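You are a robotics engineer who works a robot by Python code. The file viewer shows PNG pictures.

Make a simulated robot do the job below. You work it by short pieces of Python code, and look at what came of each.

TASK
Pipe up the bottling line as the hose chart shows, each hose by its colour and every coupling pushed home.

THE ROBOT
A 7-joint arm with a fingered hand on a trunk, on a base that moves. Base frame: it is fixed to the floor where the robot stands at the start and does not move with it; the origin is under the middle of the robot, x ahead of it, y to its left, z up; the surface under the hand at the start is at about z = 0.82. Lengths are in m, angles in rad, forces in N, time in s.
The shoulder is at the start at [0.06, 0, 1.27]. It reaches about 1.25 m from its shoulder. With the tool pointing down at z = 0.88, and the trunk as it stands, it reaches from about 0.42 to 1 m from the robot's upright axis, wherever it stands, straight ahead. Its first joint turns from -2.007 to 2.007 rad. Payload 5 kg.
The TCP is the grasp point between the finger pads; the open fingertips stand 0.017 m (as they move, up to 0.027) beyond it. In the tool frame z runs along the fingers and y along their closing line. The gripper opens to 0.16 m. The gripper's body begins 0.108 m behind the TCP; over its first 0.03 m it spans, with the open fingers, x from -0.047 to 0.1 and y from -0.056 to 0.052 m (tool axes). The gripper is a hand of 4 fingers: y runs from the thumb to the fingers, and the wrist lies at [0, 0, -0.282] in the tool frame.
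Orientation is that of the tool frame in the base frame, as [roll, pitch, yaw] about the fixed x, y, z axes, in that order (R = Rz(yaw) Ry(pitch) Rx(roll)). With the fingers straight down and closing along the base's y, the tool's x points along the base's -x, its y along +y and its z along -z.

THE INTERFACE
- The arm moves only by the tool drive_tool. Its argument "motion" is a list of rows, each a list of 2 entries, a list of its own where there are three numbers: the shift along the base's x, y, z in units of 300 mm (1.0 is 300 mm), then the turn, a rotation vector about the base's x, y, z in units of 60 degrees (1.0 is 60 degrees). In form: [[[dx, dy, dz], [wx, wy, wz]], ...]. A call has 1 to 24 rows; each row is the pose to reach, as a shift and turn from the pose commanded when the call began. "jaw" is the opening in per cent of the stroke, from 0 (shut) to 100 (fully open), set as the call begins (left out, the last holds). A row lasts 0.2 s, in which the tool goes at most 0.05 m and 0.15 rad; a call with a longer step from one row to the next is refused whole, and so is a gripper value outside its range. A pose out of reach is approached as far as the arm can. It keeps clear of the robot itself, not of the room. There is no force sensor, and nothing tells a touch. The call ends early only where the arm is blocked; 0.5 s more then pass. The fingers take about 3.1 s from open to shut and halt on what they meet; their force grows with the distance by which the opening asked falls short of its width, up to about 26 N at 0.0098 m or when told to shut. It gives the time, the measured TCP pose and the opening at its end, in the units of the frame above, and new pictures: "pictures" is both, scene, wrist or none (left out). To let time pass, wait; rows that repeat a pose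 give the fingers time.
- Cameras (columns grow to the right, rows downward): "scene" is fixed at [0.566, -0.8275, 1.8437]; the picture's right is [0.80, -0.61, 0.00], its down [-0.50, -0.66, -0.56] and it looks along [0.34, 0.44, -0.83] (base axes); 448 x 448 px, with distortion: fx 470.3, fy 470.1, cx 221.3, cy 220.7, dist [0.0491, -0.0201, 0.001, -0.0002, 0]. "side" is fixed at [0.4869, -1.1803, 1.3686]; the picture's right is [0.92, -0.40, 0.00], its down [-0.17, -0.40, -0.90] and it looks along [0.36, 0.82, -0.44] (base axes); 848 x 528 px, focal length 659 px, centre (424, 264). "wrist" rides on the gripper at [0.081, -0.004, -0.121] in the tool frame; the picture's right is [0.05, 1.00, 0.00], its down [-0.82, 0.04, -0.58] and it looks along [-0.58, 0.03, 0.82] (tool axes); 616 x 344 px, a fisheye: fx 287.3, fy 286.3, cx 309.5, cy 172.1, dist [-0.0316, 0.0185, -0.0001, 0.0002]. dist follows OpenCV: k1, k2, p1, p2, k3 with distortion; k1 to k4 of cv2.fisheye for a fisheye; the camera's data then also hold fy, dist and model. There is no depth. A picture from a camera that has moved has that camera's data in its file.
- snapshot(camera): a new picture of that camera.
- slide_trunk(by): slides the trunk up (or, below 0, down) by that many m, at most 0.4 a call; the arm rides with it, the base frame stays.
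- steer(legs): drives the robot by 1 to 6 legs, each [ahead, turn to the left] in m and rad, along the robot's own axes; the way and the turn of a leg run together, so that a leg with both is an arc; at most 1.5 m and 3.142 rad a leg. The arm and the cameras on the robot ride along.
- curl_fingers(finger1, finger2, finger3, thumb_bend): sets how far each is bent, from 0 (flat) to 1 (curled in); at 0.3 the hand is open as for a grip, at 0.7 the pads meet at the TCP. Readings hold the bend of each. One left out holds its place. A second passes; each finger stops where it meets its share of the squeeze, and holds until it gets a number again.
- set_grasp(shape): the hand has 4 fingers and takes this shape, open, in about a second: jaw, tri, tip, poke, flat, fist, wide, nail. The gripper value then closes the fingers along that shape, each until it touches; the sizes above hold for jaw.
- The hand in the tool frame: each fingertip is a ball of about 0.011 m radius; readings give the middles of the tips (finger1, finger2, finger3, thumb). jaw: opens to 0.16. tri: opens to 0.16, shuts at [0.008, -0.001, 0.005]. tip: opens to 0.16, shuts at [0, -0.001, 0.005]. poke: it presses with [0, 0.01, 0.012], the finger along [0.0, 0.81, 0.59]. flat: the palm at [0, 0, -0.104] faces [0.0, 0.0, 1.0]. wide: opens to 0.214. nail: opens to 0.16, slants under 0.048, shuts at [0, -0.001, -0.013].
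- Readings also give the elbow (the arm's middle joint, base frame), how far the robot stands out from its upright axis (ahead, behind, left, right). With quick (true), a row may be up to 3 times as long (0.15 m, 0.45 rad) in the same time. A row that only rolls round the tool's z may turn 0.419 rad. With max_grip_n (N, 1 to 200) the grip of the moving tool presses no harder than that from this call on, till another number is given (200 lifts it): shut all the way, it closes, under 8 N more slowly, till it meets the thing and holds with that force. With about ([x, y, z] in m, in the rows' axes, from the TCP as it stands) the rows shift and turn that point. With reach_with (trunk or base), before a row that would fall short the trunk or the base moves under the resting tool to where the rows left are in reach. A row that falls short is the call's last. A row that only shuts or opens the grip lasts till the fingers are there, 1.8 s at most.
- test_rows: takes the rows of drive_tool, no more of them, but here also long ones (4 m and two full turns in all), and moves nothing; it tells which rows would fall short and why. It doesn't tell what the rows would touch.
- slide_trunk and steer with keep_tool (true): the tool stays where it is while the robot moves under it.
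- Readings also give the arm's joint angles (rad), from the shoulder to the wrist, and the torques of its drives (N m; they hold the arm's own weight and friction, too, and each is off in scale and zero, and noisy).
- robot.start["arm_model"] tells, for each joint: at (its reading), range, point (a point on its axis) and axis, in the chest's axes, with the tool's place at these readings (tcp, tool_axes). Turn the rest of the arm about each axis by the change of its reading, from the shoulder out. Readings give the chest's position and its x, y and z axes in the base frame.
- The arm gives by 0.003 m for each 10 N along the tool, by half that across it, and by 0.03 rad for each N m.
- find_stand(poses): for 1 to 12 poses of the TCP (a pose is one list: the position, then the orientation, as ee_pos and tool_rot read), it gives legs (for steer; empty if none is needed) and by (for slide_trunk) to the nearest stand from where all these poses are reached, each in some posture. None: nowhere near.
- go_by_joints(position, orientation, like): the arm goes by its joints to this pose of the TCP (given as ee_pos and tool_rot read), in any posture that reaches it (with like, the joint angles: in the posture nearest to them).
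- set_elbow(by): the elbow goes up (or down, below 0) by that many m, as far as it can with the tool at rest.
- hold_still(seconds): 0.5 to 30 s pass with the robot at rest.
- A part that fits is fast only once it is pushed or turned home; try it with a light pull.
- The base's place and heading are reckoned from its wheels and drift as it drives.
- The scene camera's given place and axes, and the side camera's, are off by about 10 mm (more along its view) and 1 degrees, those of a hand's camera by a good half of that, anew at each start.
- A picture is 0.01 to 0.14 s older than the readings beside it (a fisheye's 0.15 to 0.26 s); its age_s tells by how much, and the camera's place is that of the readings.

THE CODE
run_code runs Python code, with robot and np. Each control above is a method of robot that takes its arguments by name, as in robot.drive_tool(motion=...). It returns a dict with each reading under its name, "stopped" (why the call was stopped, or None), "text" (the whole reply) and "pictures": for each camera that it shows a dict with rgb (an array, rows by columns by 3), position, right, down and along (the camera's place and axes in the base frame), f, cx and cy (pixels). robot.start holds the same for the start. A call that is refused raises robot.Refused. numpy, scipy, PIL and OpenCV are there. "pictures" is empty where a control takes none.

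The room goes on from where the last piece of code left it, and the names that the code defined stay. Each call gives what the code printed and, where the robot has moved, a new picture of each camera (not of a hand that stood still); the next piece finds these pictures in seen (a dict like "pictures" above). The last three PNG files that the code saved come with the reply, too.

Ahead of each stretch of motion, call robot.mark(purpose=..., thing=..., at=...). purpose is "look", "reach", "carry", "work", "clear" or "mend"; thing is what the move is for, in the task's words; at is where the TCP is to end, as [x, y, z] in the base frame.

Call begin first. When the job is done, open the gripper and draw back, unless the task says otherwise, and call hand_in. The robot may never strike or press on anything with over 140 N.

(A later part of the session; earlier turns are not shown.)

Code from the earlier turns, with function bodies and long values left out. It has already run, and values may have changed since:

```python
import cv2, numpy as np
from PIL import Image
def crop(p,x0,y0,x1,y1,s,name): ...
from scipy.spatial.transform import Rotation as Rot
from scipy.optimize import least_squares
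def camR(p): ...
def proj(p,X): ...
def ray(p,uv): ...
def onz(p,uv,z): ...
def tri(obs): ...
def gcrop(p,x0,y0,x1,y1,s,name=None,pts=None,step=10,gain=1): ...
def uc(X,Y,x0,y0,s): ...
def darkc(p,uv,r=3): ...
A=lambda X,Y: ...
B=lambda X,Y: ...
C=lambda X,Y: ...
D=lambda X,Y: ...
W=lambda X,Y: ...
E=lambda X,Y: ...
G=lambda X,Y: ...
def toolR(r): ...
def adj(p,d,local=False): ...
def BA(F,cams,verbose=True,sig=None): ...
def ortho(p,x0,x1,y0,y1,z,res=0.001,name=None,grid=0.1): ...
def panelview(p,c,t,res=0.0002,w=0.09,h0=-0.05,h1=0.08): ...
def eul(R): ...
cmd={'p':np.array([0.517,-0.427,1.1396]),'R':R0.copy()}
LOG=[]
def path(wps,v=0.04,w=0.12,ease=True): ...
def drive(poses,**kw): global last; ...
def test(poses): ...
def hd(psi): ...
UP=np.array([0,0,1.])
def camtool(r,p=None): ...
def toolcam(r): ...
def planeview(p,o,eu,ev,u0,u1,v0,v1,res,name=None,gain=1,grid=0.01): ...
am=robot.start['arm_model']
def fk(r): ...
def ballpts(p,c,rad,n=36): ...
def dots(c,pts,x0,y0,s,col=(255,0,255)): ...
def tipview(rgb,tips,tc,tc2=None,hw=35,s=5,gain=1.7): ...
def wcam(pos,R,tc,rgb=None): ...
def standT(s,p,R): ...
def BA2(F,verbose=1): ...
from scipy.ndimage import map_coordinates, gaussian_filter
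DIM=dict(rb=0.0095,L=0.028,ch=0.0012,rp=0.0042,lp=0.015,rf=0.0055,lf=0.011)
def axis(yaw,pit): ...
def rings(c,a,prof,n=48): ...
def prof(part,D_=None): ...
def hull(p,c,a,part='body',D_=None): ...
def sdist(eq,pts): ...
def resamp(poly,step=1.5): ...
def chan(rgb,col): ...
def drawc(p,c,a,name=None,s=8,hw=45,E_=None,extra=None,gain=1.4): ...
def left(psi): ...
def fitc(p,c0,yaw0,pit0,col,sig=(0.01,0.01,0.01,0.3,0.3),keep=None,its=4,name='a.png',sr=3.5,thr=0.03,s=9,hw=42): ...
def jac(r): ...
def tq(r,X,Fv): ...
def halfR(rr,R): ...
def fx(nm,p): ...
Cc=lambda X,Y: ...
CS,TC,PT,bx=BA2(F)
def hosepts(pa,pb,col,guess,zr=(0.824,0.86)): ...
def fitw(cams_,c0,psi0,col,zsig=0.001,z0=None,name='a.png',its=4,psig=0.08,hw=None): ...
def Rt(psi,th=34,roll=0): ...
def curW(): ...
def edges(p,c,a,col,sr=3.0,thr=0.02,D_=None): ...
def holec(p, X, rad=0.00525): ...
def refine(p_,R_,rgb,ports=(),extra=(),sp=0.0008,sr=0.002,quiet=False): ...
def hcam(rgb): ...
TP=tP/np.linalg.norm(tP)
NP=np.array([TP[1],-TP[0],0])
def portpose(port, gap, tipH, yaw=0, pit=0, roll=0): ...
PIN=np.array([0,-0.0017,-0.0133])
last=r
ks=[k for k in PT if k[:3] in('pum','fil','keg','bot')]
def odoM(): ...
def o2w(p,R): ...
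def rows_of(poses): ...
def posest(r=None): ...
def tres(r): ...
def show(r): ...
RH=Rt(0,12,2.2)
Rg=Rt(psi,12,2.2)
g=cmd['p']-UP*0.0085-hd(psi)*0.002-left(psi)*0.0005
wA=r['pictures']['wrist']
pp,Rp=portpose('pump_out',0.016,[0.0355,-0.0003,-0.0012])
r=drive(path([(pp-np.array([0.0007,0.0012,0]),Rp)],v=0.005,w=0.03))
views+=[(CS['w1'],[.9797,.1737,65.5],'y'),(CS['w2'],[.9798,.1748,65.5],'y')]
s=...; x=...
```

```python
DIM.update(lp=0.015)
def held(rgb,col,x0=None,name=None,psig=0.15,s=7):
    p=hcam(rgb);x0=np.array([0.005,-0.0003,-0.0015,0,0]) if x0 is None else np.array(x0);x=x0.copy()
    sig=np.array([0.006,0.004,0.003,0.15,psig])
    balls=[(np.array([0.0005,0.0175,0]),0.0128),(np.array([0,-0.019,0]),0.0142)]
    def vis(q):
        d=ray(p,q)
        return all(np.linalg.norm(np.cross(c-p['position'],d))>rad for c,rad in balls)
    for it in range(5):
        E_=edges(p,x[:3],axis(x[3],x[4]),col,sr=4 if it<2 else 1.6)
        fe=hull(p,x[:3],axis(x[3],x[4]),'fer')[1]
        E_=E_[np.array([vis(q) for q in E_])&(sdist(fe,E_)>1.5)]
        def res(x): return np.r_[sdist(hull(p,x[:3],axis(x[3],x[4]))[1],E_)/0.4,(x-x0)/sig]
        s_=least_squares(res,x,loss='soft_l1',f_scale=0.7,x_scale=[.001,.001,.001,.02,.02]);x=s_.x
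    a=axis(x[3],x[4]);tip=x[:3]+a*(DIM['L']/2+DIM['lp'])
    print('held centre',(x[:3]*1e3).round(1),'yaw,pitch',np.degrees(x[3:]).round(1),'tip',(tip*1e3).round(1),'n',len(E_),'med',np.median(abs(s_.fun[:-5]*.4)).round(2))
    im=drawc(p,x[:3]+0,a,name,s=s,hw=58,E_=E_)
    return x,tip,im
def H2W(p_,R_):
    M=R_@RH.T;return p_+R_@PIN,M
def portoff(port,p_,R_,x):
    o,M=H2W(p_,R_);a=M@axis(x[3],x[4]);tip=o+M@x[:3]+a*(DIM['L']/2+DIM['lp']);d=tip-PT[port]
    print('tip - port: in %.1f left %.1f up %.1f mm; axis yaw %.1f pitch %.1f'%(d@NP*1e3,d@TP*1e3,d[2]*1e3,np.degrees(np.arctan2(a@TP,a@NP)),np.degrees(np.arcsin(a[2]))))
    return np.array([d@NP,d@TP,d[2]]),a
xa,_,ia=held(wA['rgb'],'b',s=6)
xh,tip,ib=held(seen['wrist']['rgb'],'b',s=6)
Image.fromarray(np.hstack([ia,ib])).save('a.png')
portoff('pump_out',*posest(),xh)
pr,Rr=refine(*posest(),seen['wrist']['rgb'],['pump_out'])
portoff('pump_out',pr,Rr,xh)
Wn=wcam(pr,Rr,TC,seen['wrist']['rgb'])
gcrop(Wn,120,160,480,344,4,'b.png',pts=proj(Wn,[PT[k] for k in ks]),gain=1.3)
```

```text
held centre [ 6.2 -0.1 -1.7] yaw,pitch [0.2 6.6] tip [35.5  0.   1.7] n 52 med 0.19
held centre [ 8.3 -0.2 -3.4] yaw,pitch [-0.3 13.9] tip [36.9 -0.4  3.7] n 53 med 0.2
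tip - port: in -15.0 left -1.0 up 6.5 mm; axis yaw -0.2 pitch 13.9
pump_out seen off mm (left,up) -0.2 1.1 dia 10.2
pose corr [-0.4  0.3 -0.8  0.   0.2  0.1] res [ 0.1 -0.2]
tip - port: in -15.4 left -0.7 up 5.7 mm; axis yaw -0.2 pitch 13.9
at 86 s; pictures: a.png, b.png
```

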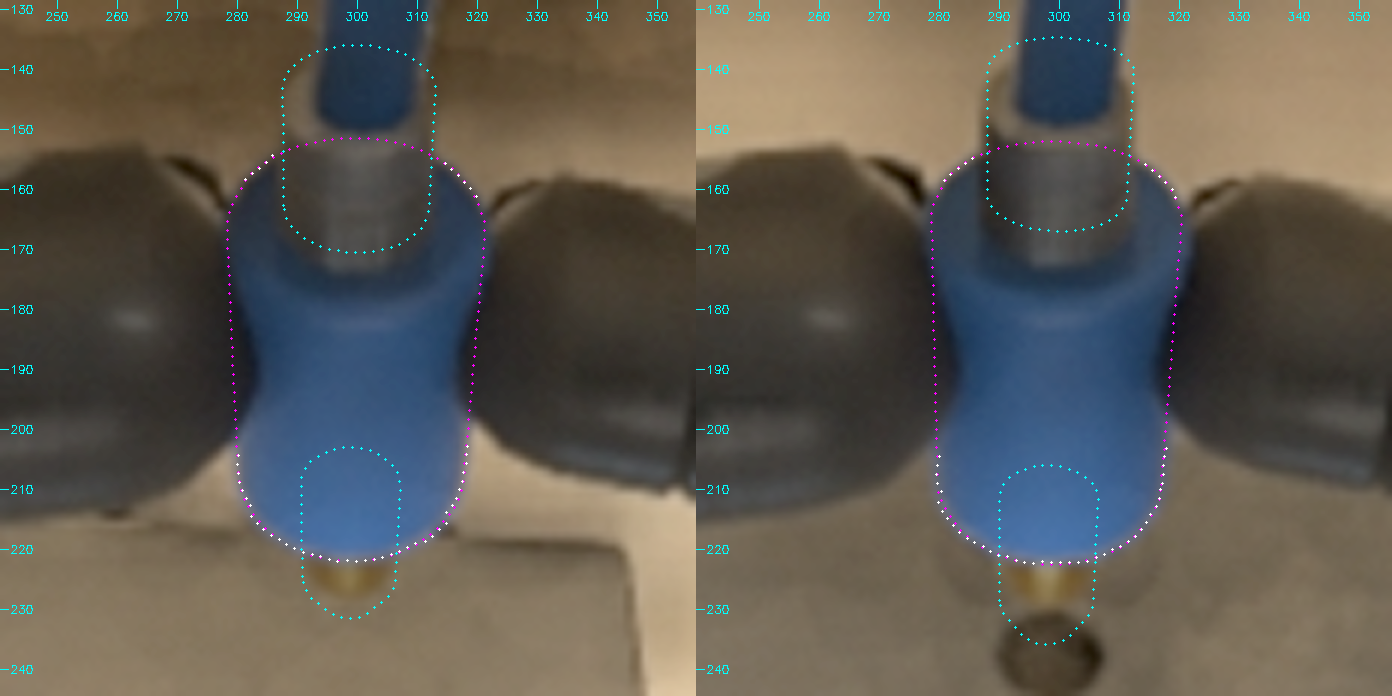

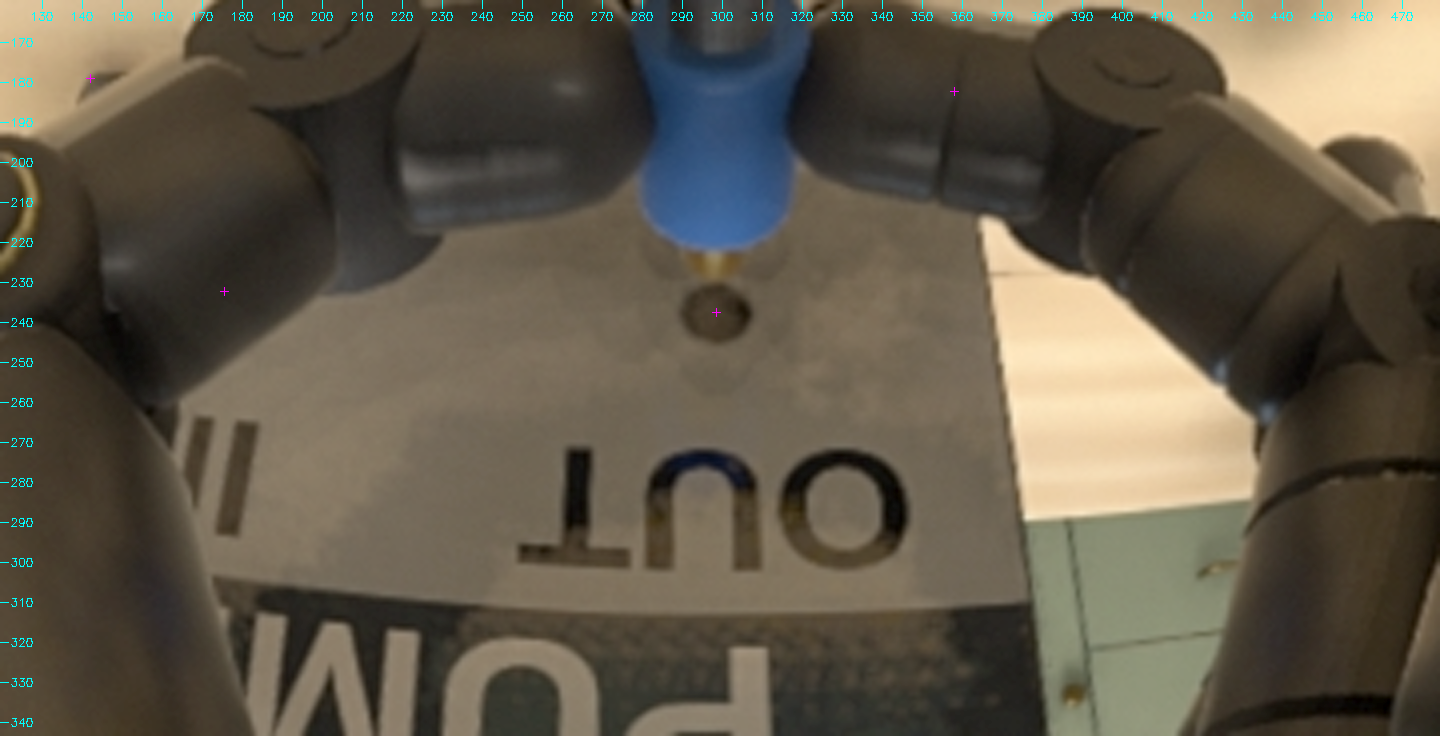

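```python
DIM.update(tl=0.003,tr=0.0024)
def prof(part,D_=None):
    D_=D_ or DIM;rb,L,ch=D_['rb'],D_['L'],D_['ch']
    if part=='body': return [(-L/2,rb-ch),(-L/2+ch*.3,rb-ch*.3),(-L/2+ch,rb),(0,rb),(L/2-ch,rb),(L/2-ch*.3,rb-ch*.3),(L/2,rb-ch)]
    if part=='pin': return [(L/2,D_['rp']),(L/2+D_['lp']-D_['tl'],D_['rp']),(L/2+D_['lp'],D_['tr'])]
    if part=='fer': return [(-L/2,D_['rf']),(-L/2-D_['lf'],D_['rf'])]
def pinedges(p,c,a,sr=3.0,D_=None):
    poly,eq=hull(p,c,a,'pin',D_);pts=resamp(poly,1.0);be=hull(p,c,a,'body',D_)[1];pts=pts[sdist(be,pts)>1.8]
    if not len(pts): return np.zeros((0,2))
    nr=eq[(pts@eq[:,:2].T+eq[:,2]).argmax(1),:2];f=p['rgb'].astype(float);ts=np.arange(-sr-1,sr+1.01,0.2);out=[]
    yel=gaussian_filter((f[...,0]+f[...,1])/2-f[...,2],0.5)/(gaussian_filter(f.mean(2),0.5)+20)
    for q,n in zip(pts,nr):
        P=q+np.outer(ts,n);ok=sdist(be,P)>0.8
        v=map_coordinates(yel,[P[:,1],P[:,0]],order=1,mode='nearest');gq=-np.gradient(gaussian_filter(v,3),0.2)*ok;i=5+gq[5:-5].argmax()
        if gq[i]>0.025 and gq[i]>=gq[i-1] and gq[i]>=gq[i+1]: out.append(q+ts[i]*n)
    return np.array(out).reshape(-1,2)
xv=x[2:].reshape(-1,4)
Ep=[pinedges(views[i][0],xv[i,:3],axis(xv[i,3],0)) for i in (2,3)]
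def res(y): return np.concatenate([sdist(hull(views[i][0],xv[i,:3],axis(xv[i,3],0),'pin',dict(DIM,lp=y[0],rp=y[1]))[1],E_) for i,E_ in zip((2,3),Ep)])
s=least_squares(res,[0.015,0.004],loss='cauchy',f_scale=0.4,x_scale=0.001);print(s.x,np.median(abs(s.fun)),[len(e) for e in Ep])
DIM.update(lp=s.x[0])
def held(rgb,col,x0,name=None,sig=(0.0006,0.002,0.0006,0.1,0.15),s=7,pit0=None):
    p=hcam(rgb);x0=np.array(x0,float);x=x0.copy();sig=np.array(sig)
    if pit0 is not None: x[4]=pit0
    balls=[(np.array([0.0005,0.0175,0]),0.0128),(np.array([0,-0.019,0]),0.0142)]
    def vis(q):
        d=ray(p,q);return all(np.linalg.norm(np.cross(c-p['position'],d))>rad for c,rad in balls)
    for it in range(5):
        a=axis(x[3],x[4]);E_=edges(p,x[:3],a,col,sr=4 if it<2 else 1.6)
        fe=hull(p,x[:3],a,'fer')[1];E_=E_[np.array([vis(q) for q in E_])&(sdist(fe,E_)>1.5)]
        Ep=pinedges(p,x[:3],a,sr=4 if it<3 else 2)
        def res(x):
            a=axis(x[3],x[4]);return np.r_[sdist(hull(p,x[:3],a)[1],E_)/0.8,sdist(hull(p,x[:3],a,'pin')[1],Ep)/0.6,(x-x0)/sig]
        s_=least_squares(res,x,loss='soft_l1',f_scale=1.0,x_scale=[.001,.001,.001,.02,.02]);x=s_.x
    a=axis(x[3],x[4]);tip=x[:3]+a*(DIM['L']/2+DIM['lp'])
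    print('held centre',(x[:3]*1e3).round(1),'yaw,pitch',np.degrees(x[3:]).round(1),'tip',(tip*1e3).round(1),'n',len(E_),len(Ep))
    im=drawc(p,x[:3]+0,a,name,s=s,hw=58,E_=np.vstack([E_,Ep]))
    return x,tip,im
w816=[rr for c,R,rr in LOG if rr['t']==81.6][0]['pictures']['wrist']
x0,_=fitc(hcam(w816['rgb']),[0.005,0,-0.002],0,0,'b',sig=(0.01,0.01,0.01,0.3,0.003),name=None)
xa,_,ia=held(wA['rgb'],'b',x0,s=6)
xh,tip,ib=held(seen['wrist']['rgb'],'b',x0,s=6,pit0=0.06)
Image.fromarray(np.hstack([ia,ib])).save('a.png')
portoff('pump_out',pr,Rr,xh)
```

```text
[0.01445545 0.00386618] 0.10808405680829836 [21, 18]
centre mm [ 3.9 -0.6 -1.3] yaw,pitch [ 0.2 -0.1] front [18.4 -0.6 -1.3] tip [32.8 -0.5 -1.3] n 109 med 0.19
held centre [ 3.9 -0.1  0.4] yaw,pitch [0.3 1.3] tip [32.8 -0.   1.1] n 51 18
held centre [ 3.7 -0.4  0.7] yaw,pitch [0.1 2.3] tip [32.7 -0.3  1.9] n 52 20
tip - port: in -19.7 left -0.7 up 3.8 mm; axis yaw 0.3 pitch 2.3
at 86 s; pictures: a.png
```

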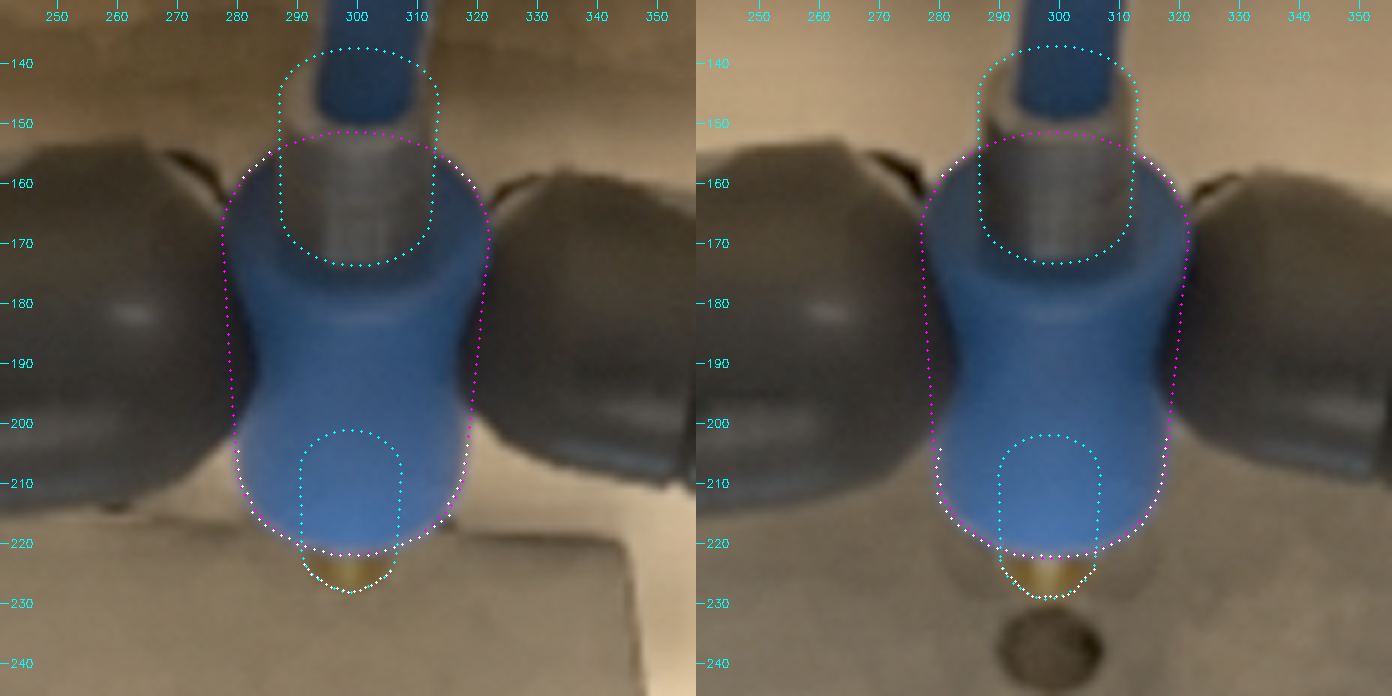

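```python
def aimpose(port,gap,x,roll=0):
    a=axis(x[3],x[4]);tip=x[:3]+a*(DIM['L']/2+DIM['lp'])
    return portpose(port,gap,tip,np.degrees(x[3]),np.degrees(x[4]),roll)
def tocmd(p_,R_,pr,Rr):
    # correct a wanted pose by the present gap between command and measured pose
    return p_-(pr-cmd['p']),(cmd['R']@Rr.T)@R_
pp,Rp=tocmd(*aimpose('pump_out',0.003,xh),pr,Rr)
robot.mark(purpose='work',thing='blue hose coupling into PUMP OUT',at=aimpose('pump_out',-0.015,xh)[0].tolist())
r=drive(path([(pp,Rp)],v=0.005,w=0.02),pictures='wrist')
wB=r['pictures']['wrist']
xh,tip,ib=held(wB['rgb'],'b',xh,s=8,name='a.png')
portoff('pump_out',*posest(),xh)
Wn=wcam(*posest(),TC,wB['rgb']);an=np.linspace(0,6.283,24)
gcrop(Wn,265,195,335,250,14,'b.png',pts=proj(Wn,PT['pump_out']+0.005*(np.outer(np.cos(an),TP)+np.outer(np.sin(an),UP))),gain=1.3)
```

```text
t 87.4 stop None ee [ 0.9793 -0.4303  0.8519] err mm [0.2 1.7 0.1] rot mrad [ 1. -5.  1.] grip 0.0114 bend [0.27, 0.73, 0.27, 0.57]
  q [-0.422, 0.983, 0.271, 1.731, -0.522, 0.316, -1.251] tq [-0.27, -35.0, 5.01, -14.91, -0.14, -0.98, -0.14] chestz 1.2735
held centre [ 3.5 -0.3  1.1] yaw,pitch [-2.   3.2] tip [32.4 -1.2  2.7] n 51 21
tip - port: in -3.0 left 0.1 up 0.2 mm; axis yaw -2.2 pitch 1.0
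at 87 s; pictures: scene, wrist, side, a.png, b.png
```

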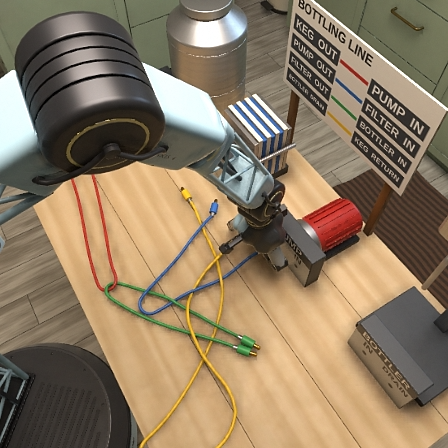

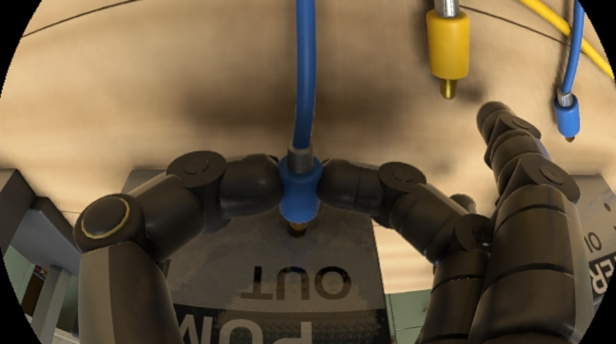

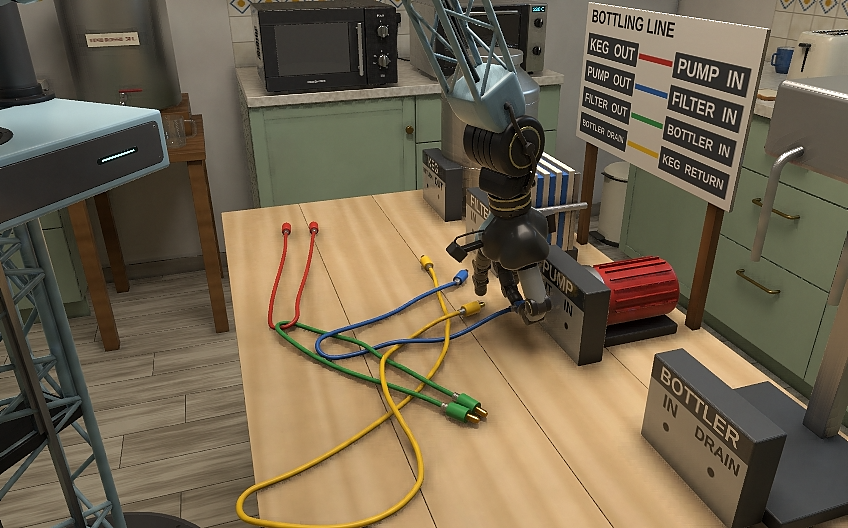

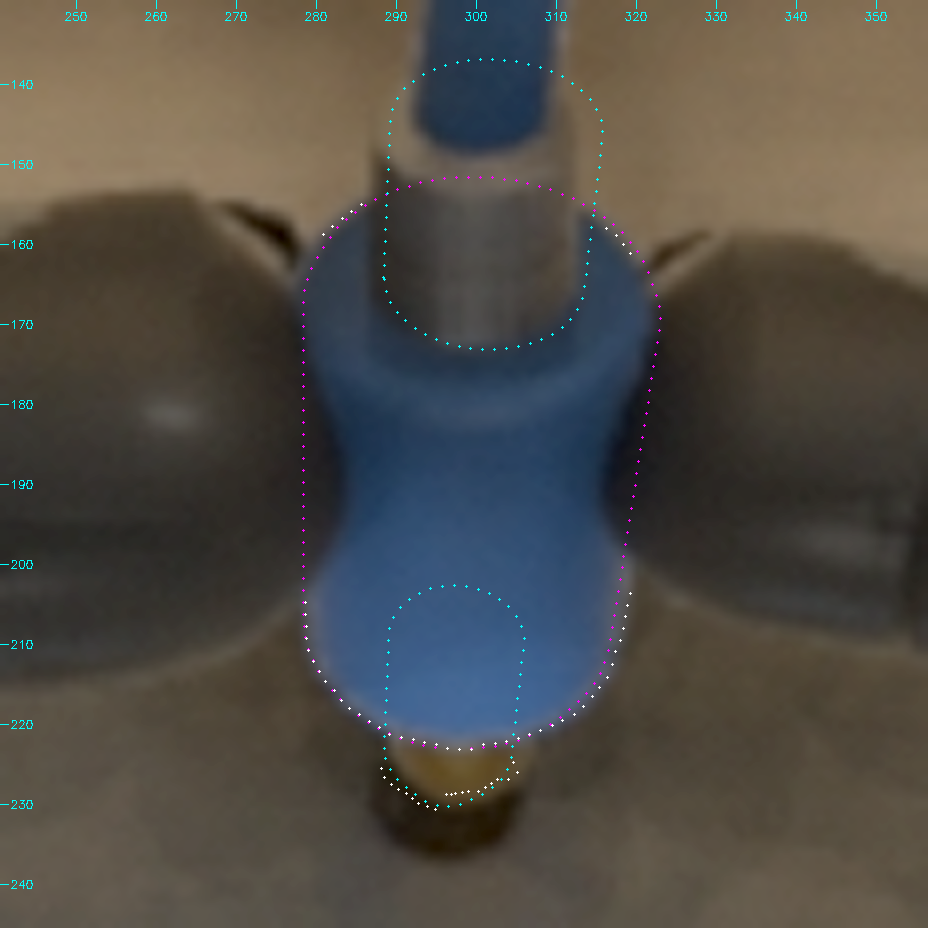

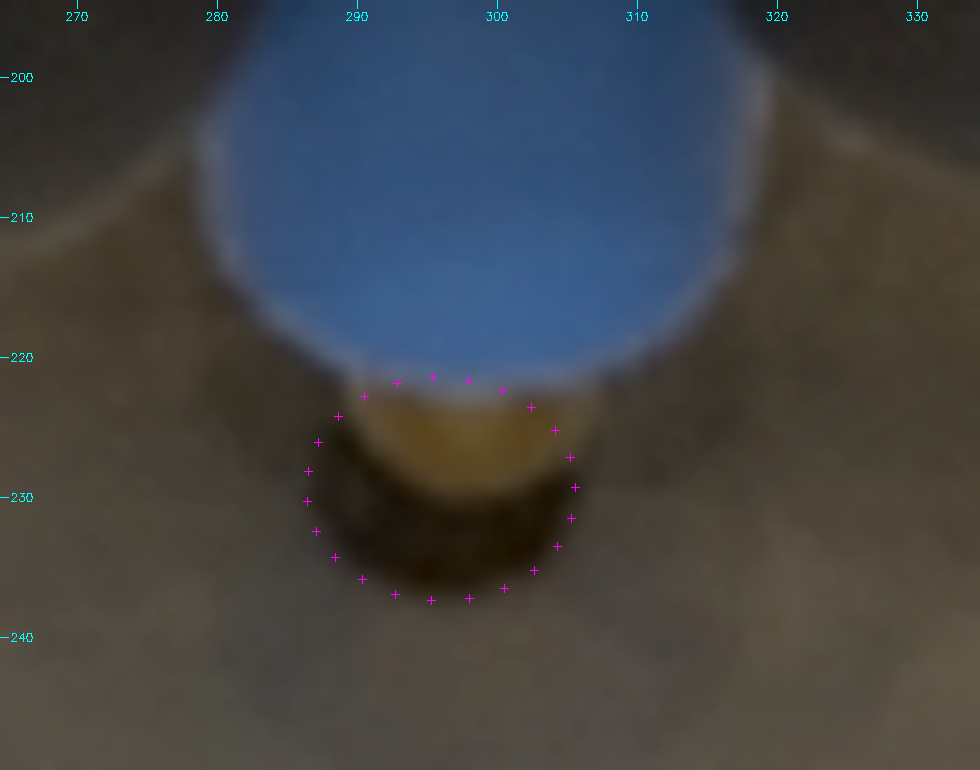

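```python
def force(r,r0):
    ax,pt=jac(r);X=np.array(r['ee_pos'])+toolR(r)@PIN
    G1,_=tres(r);G0,_=tres(r0);co=np.array([2.08,2.6,0.9,0])
    d=np.array(r['joint torques'])-np.array(r0['joint torques'])-(G1-G0)@co*np.array([0,1,1,1,1,1,0])
    J=-np.cross(ax,X-pt);wt=1/np.array([.8,.6,.6,.6,.15,.15,.15])
    Fv=np.linalg.lstsq(J*wt[:,None],d*wt,rcond=None)[0]
    print('force on hand N: in %.1f left %.1f up %.1f'%(Fv@NP,Fv@TP,Fv[2]));return Fv
r0=last;p0=cmd['p']-TP*0.001;Rp=cmd['R']
r=drive([(p0+NP*d,Rp) for d in(0.001,0.004,0.008,0.012,0.015,0.018,0.0195)],pictures='wrist');force(r,r0)
wC=r['pictures']['wrist']
xh2,tip,ib=held(wC['rgb'],'b',xh,s=8,name='a.png',sig=(0.003,0.002,0.0006,0.1,0.03))
portoff('pump_out',*posest(),xh2)
```

```text
t 89.0 stop None ee [ 0.9908 -0.4334  0.853 ] err mm [-7.6  1.5  1.2] rot mrad [ -1. -10.   7.] grip 0.0125 bend [0.27, 0.73, 0.27, 0.57]
  q [-0.419, 0.997, 0.281, 1.695, -0.52, 0.34, -1.26] tq [-1.04, -38.54, 6.04, -30.54, -0.5, -7.45, 0.03] chestz 1.2731
force on hand N: in -1.8 left -5.6 up 9.3
held centre [ 1.8 -0.2  2.5] yaw,pitch [0.5 4.8] tip [30.6  0.   4.9] n 54 0
tip - port: in 7.1 left -0.4 up 3.7 mm; axis yaw 0.5 pitch 2.8
at 89 s; pictures: scene, wrist, side, a.png
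```

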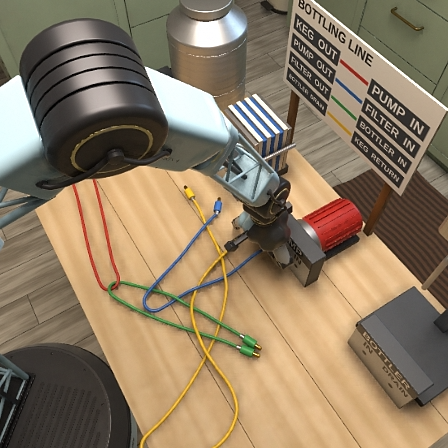

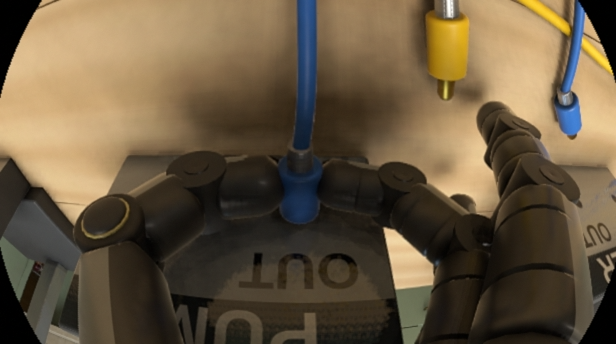

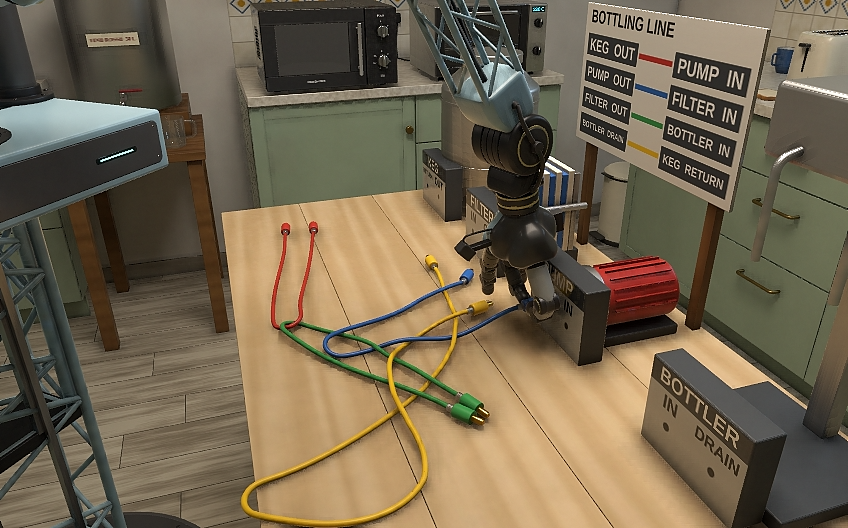

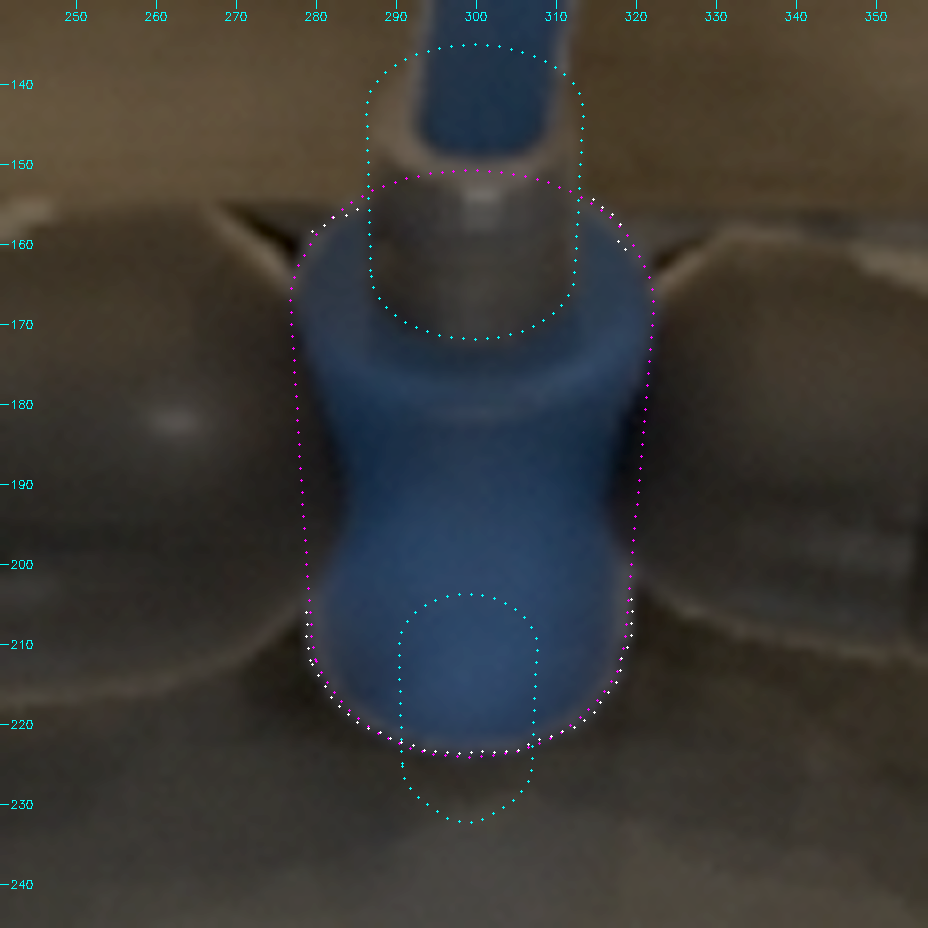

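```python
def jac(r):
    q=np.array(r['joint angles'])-np.array(am['at']);M=np.eye(3);T=np.zeros(3);ax=[];pt=[];Ch=np.array(r['chest axes']).T
    for i in range(7):
        a=np.array(am['axis'][i]);a=a/np.linalg.norm(a);o=np.array(am['point'][i])
        ax.append(Ch@M@a);pt.append(Ch@(M@o+T)+np.array(r['chest position']))
        Q=Rot.from_rotvec(a*q[i]).as_matrix();T=T+M@(o-Q@o);M=M@Q
    return np.array(ax),np.array(pt)
print(fk(r)[0],r['ee_pos'])
def wrench(r,r0):
    ax,pt=jac(r);X=np.array(r['ee_pos'])+toolR(r)@PIN
    G1,_=tres(r);G0,_=tres(r0);co=np.array([2.08,2.6,0.9,0])
    d=np.array(r['joint torques'])-np.array(r0['joint torques'])-(G1-G0)@co
    J=-np.hstack([np.cross(ax,X-pt),ax]);wt=1/np.array([.8,.6,.6,.6,.15,.15,.15])
    Wv=np.linalg.lstsq(J*wt[:,None],d*wt,rcond=None)[0];Bm=np.array([NP,TP,UP])
    print('F(in,left,up)',(Bm@Wv[:3]).round(1),'M about pinch',(Bm@Wv[3:]).round(2),'d',d.round(1));return Wv
wrench(r,r0);force(r,r0)
gcrop(seen['side'],470,200,590,340,8,'a.png',gain=1.7)
gcrop(seen['scene'],225,190,325,290,9,'b.png',gain=1.5)
gcrop(seen['wrist'],300,150,560,344,5,'c.png',gain=2)
```

```text
[ 0.98994425 -0.43810348  0.85207925] [0.9891, -0.4379, 0.853]
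F(in,left,up) [-29.6   2.5  11.2] M about pinch [-0.85 -0.54  0.1 ] d [ -0.8  -3.1   0.8 -15.3  -0.4  -6.5   0.2]
force on hand N: in -28.1 left 1.2 up 11.1
at 89 s; pictures: a.png, b.png, c.png
```

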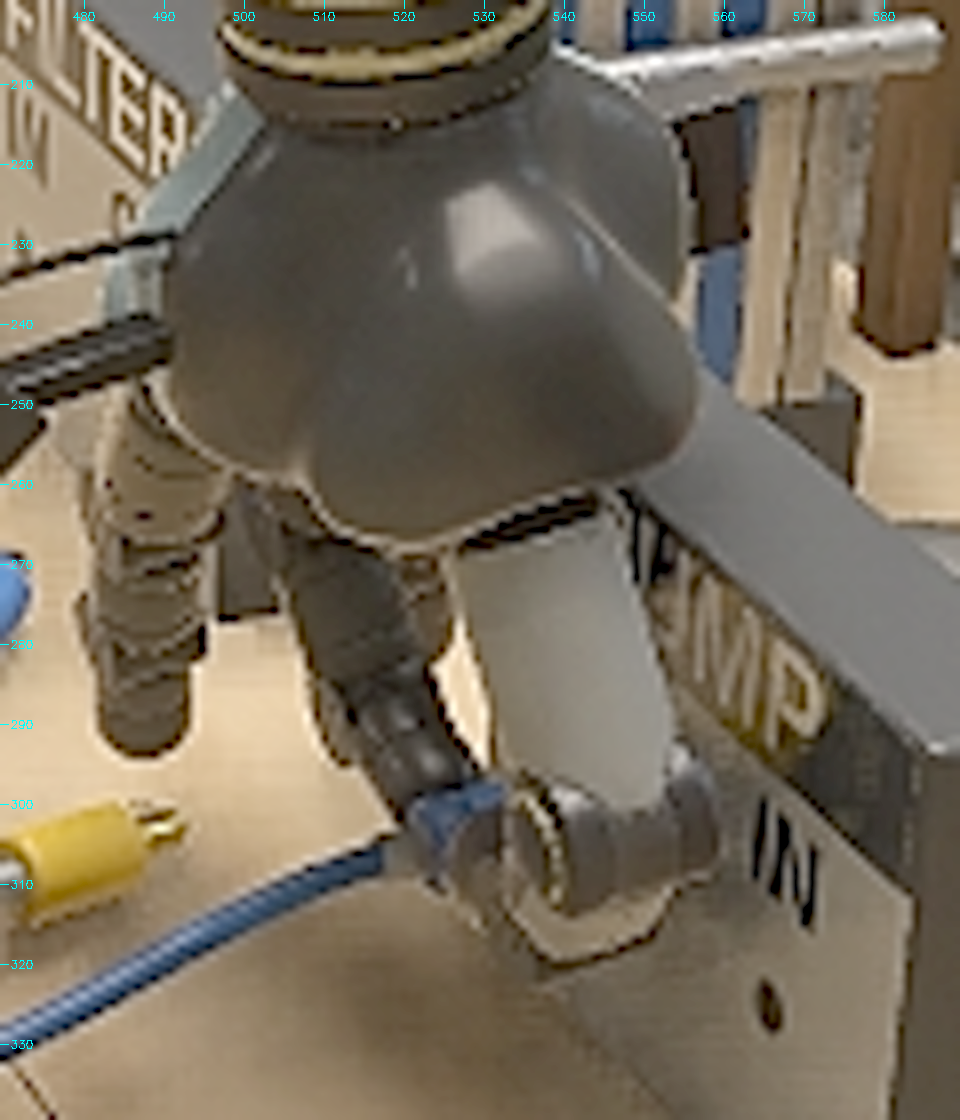

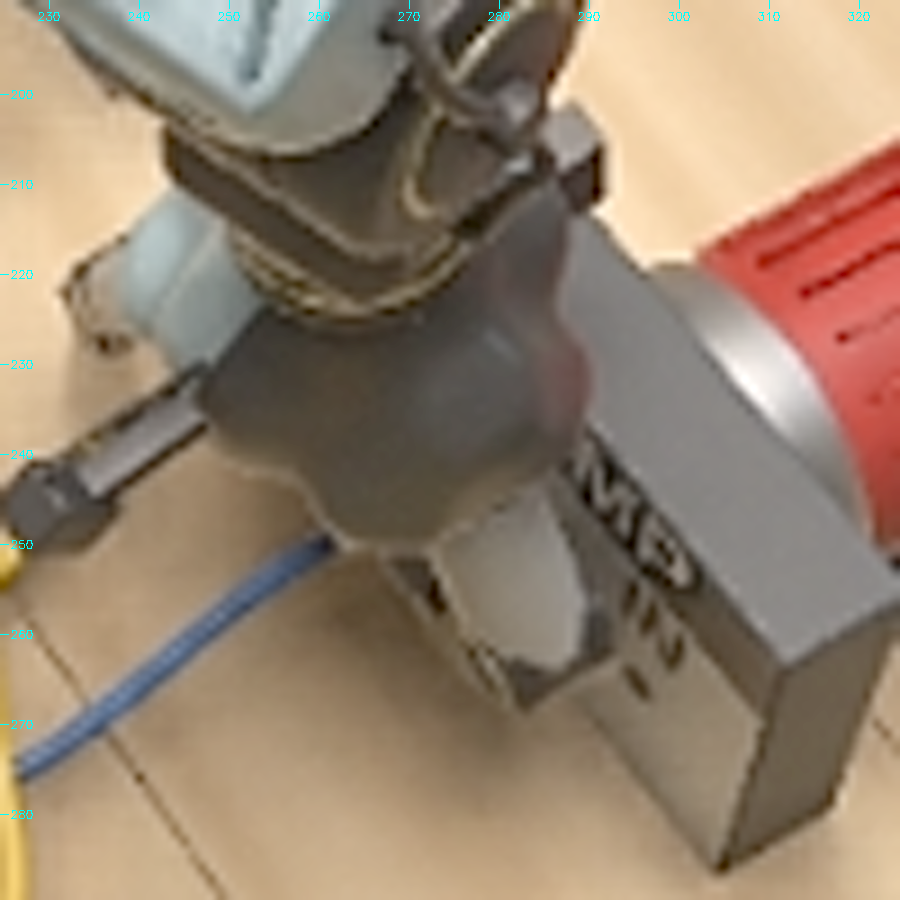

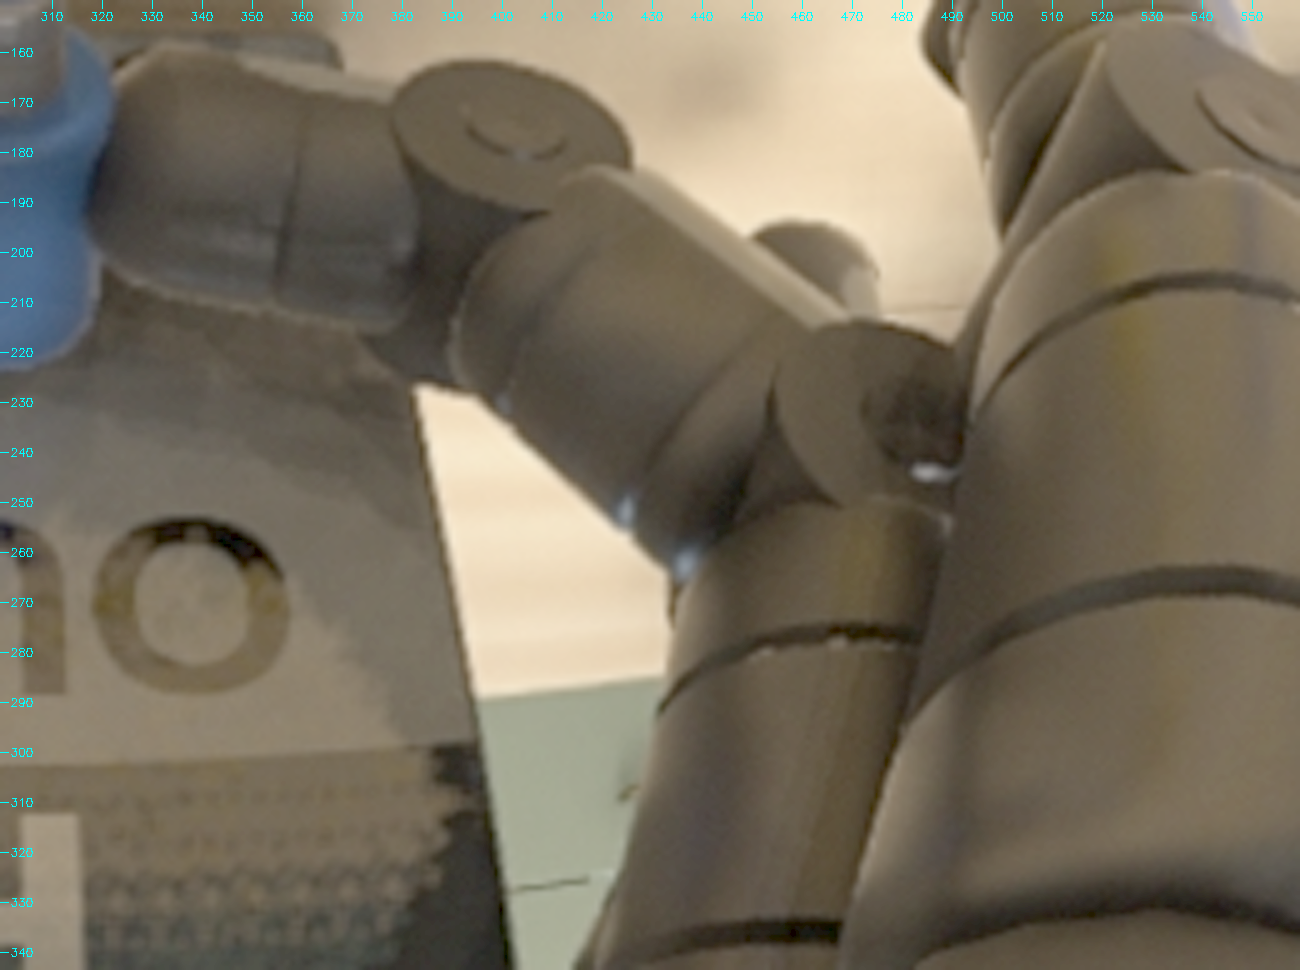

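```python
pA=cmd['p'].copy()
r=drive([(pA+UP*0.0015,Rp),(pA+UP*0.003+NP*0.0005,Rp)],pictures='wrist');wrench(r,r0)
wD=r['pictures']['wrist']
portoff('pump_out',*posest(),xh)
Image.fromarray(np.hstack([gcrop(w,255,135,345,255,5,gain=1.7) for w in (wB,wC,wD)])).save('a.png')
```

```text
t 89.7 stop None ee [ 0.9955 -0.4326  0.8545] err mm [-3.4  2.4 -0.3] rot mrad [-3. -9.  7.] grip 0.0121 bend [0.27, 0.73, 0.26, 0.57]
  q [-0.419, 0.997, 0.283, 1.689, -0.522, 0.346, -1.264] tq [0.95, -39.1, 4.77, -27.49, -0.43, -4.56, -0.04] chestz 1.2736
F(in,left,up) [-24.6   4.5   5.5] M about pinch [-1.08 -2.46 -0.15] d [  1.2  -3.5  -0.5 -12.2  -0.3  -3.5   0.1]
tip - port: in 13.3 left -0.4 up 2.9 mm; axis yaw -2.0 pitch 1.2
at 90 s; pictures: scene, wrist, side, a.png
```

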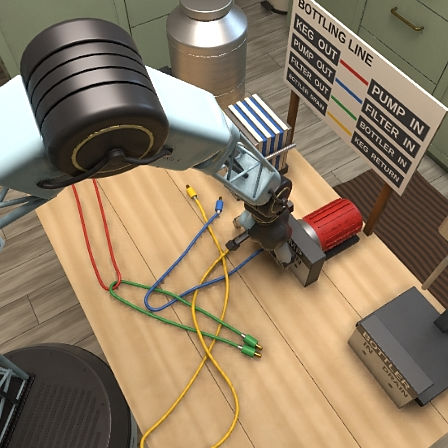

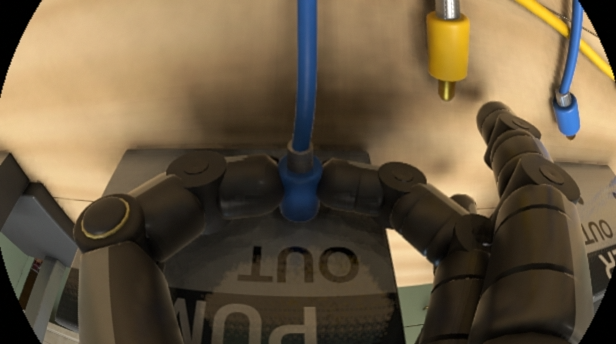

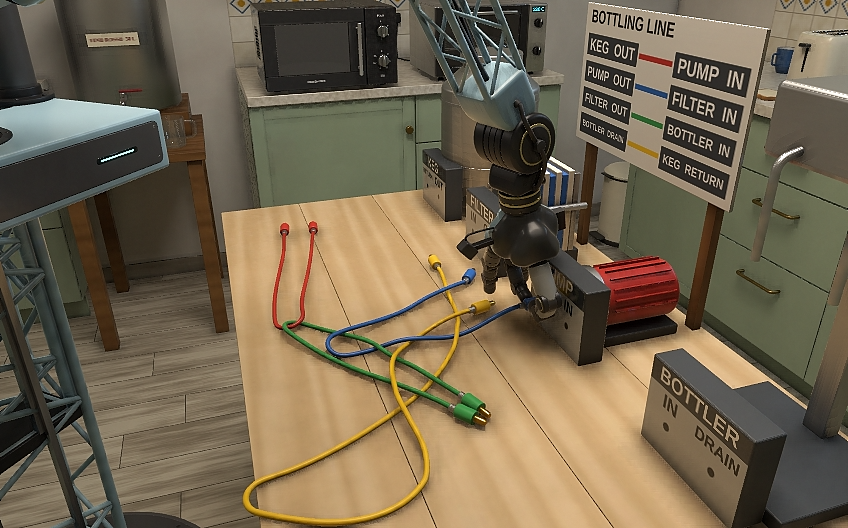

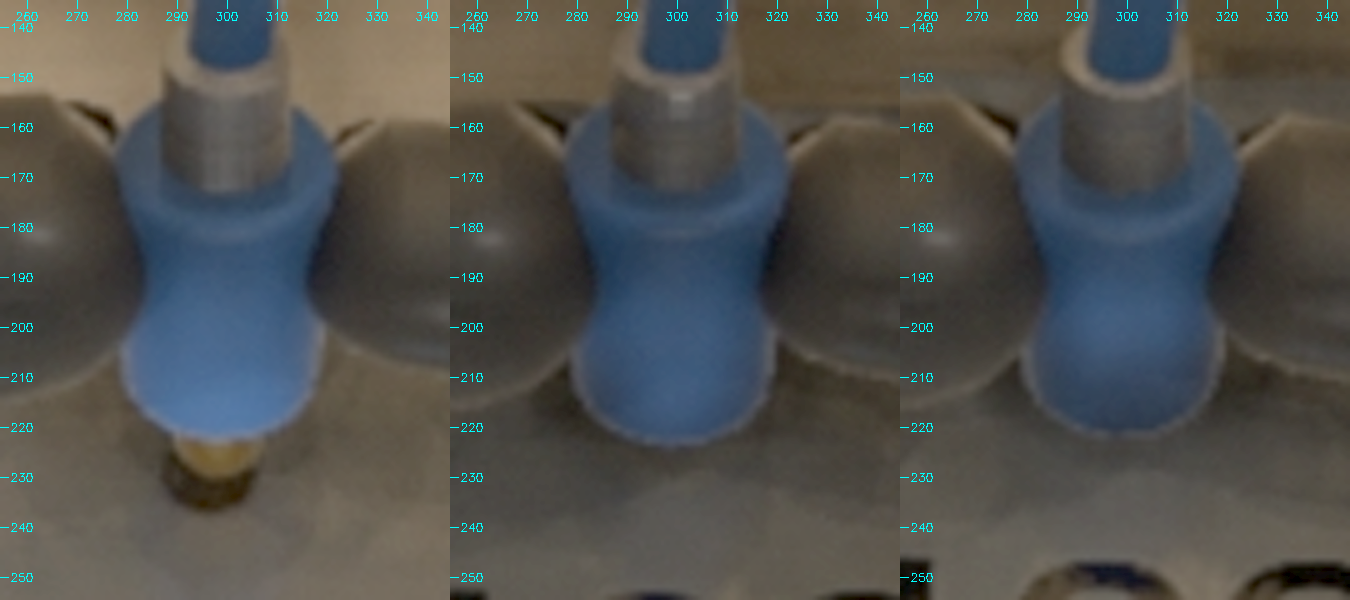

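```python
pA=cmd['p'].copy();rb_=r
r=drive([(pA+NP*0.002,Rp),(pA+NP*0.0035,Rp)],pictures='wrist');wrench(r,r0);force(r,r0)
wE=r['pictures']['wrist']
portoff('pump_out',*posest(),xh)
def shift(a,b,box):
    x0,y0,x1,y1=box;A_=cv2.cvtColor(a['rgb'],cv2.COLOR_RGB2GRAY).astype(np.float32)[y0:y1,x0:x1];B_=cv2.cvtColor(b['rgb'],cv2.COLOR_RGB2GRAY).astype(np.float32)[y0:y1,x0:x1]
    M=np.eye(2,3,dtype=np.float32);_,M=cv2.findTransformECC(A_,B_,M,cv2.MOTION_TRANSLATION,(3,100,1e-5),None,3);return M[:,2].round(2)
print('text',shift(wD,wE,(230,235,365,300)),'coupling',shift(wD,wE,(280,140,320,228)))
Image.fromarray(np.hstack([gcrop(w,255,135,345,255,5,gain=1.7) for w in (wC,wD,wE)])).save('a.png')
```

```text
t 90.4 stop None ee [ 0.9948 -0.4346  0.8546] err mm [-7.6  0.8 -0.2] rot mrad [-4. -5.  5.] grip 0.0122 bend [0.27, 0.73, 0.26, 0.57]
  q [-0.419, 1.0, 0.284, 1.681, -0.52, 0.354, -1.264] tq [0.86, -38.47, 3.8, -30.45, -0.64, -5.93, 0.1] chestz 1.2737
F(in,left,up) [-30.9   5.1  10.5] M about pinch [-0.61 -2.23  0.18] d [  1.1  -2.8  -1.5 -15.1  -0.5  -4.9   0.2]
force on hand N: in -23.4 left 4.3 up 8.7
tip - port: in 12.9 left -2.5 up 2.9 mm; axis yaw -2.1 pitch 1.0
text [ 0.21 -1.43] coupling [ 0.19 -0.23]
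at 91 s; pictures: scene, wrist, side, a.png
```

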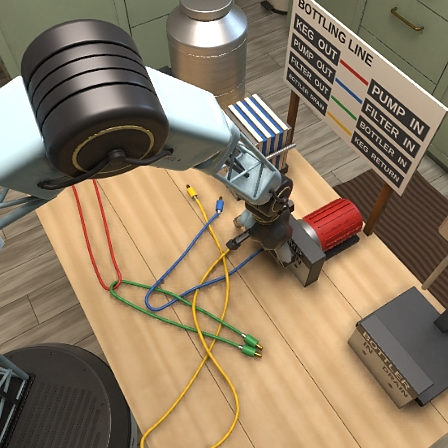

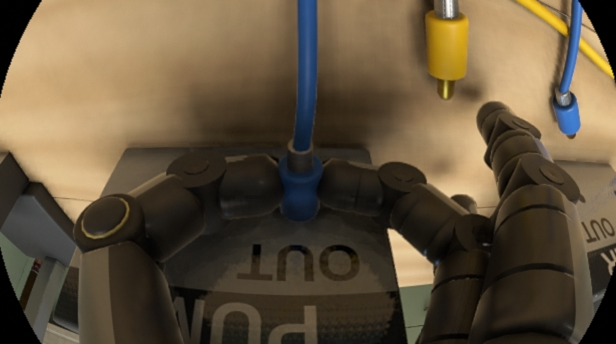

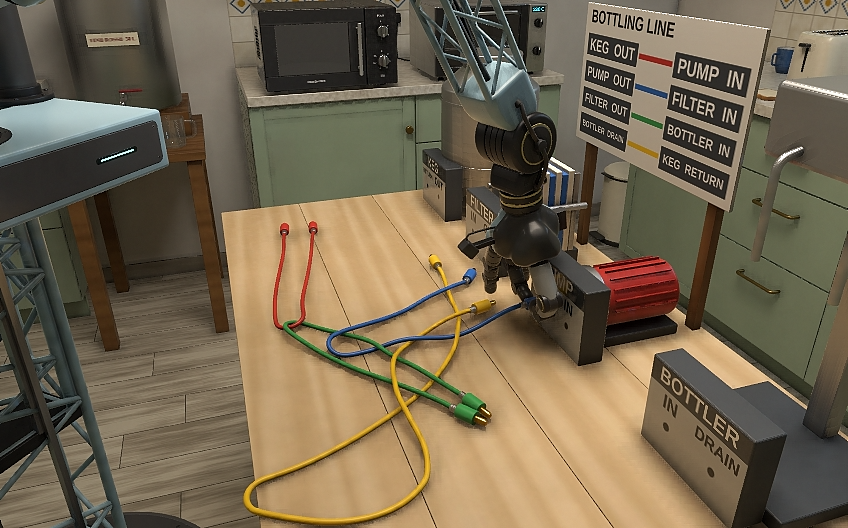

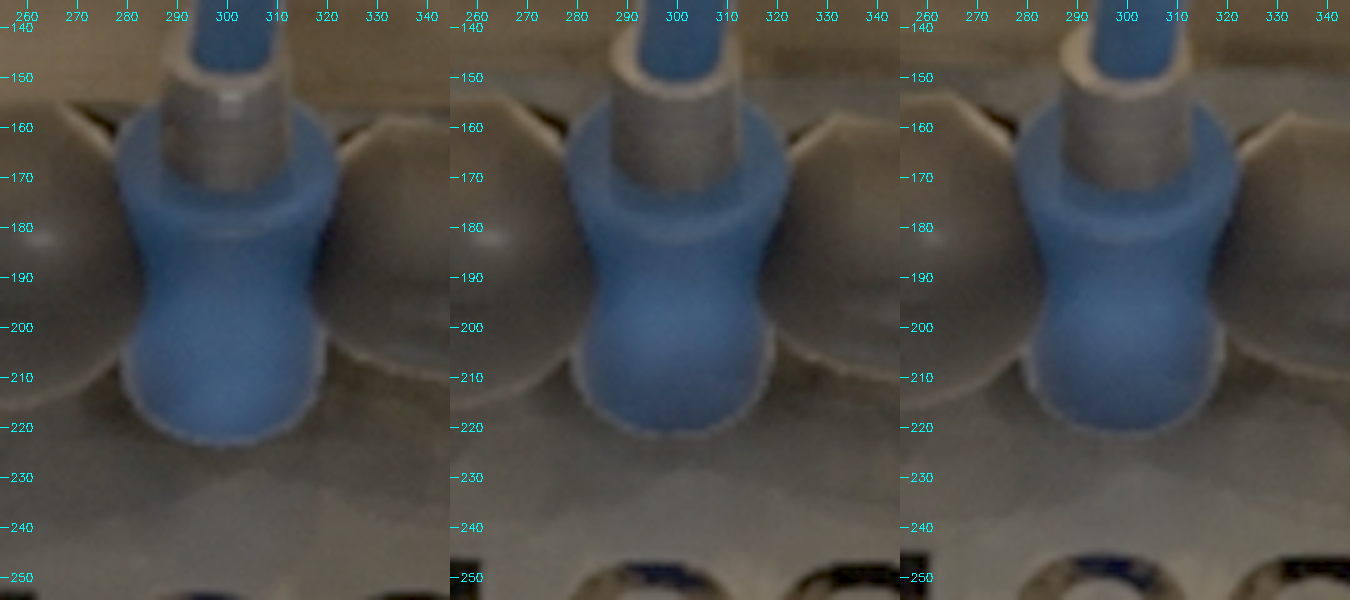

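```python
pA=cmd['p'].copy()
r=drive([(pA-NP*0.004-UP*0.0003,Rp),(pA-NP*0.008-UP*0.0006,Rp),(pA-NP*0.0105-UP*0.001,Rp)],pictures='wrist');wrench(r,r0);force(r,r0)
wF=r['pictures']['wrist']
portoff('pump_out',*posest(),xh)
print('text',shift(wE,wF,(230,235,365,300)),'coupling',shift(wE,wF,(280,140,320,228)))
```

```text
t 91.5 stop None ee [ 0.9954 -0.4335  0.8537] err mm [ 3.5  0.8 -0.1] rot mrad [-3. -4.  3.] grip 0.0115 bend [0.27, 0.73, 0.26, 0.57]
  q [-0.419, 0.995, 0.284, 1.688, -0.518, 0.353, -1.26] tq [2.14, -32.99, 2.53, -9.67, -0.06, 2.21, -0.02] chestz 1.2747
F(in,left,up) [ 9.5  1.8 -2. ] M about pinch [ 0.38 -0.65  0.12] d [ 2.4  2.6 -2.7  5.7  0.1  3.2  0.1]
force on hand N: in 12.0 left 2.4 up -2.8
tip - port: in 13.3 left -1.3 up 2.0 mm; axis yaw -2.1 pitch 1.0
text [-0.15  0.11] coupling [-0.14  0.87]
at 92 s; pictures: scene, wrist, side
```

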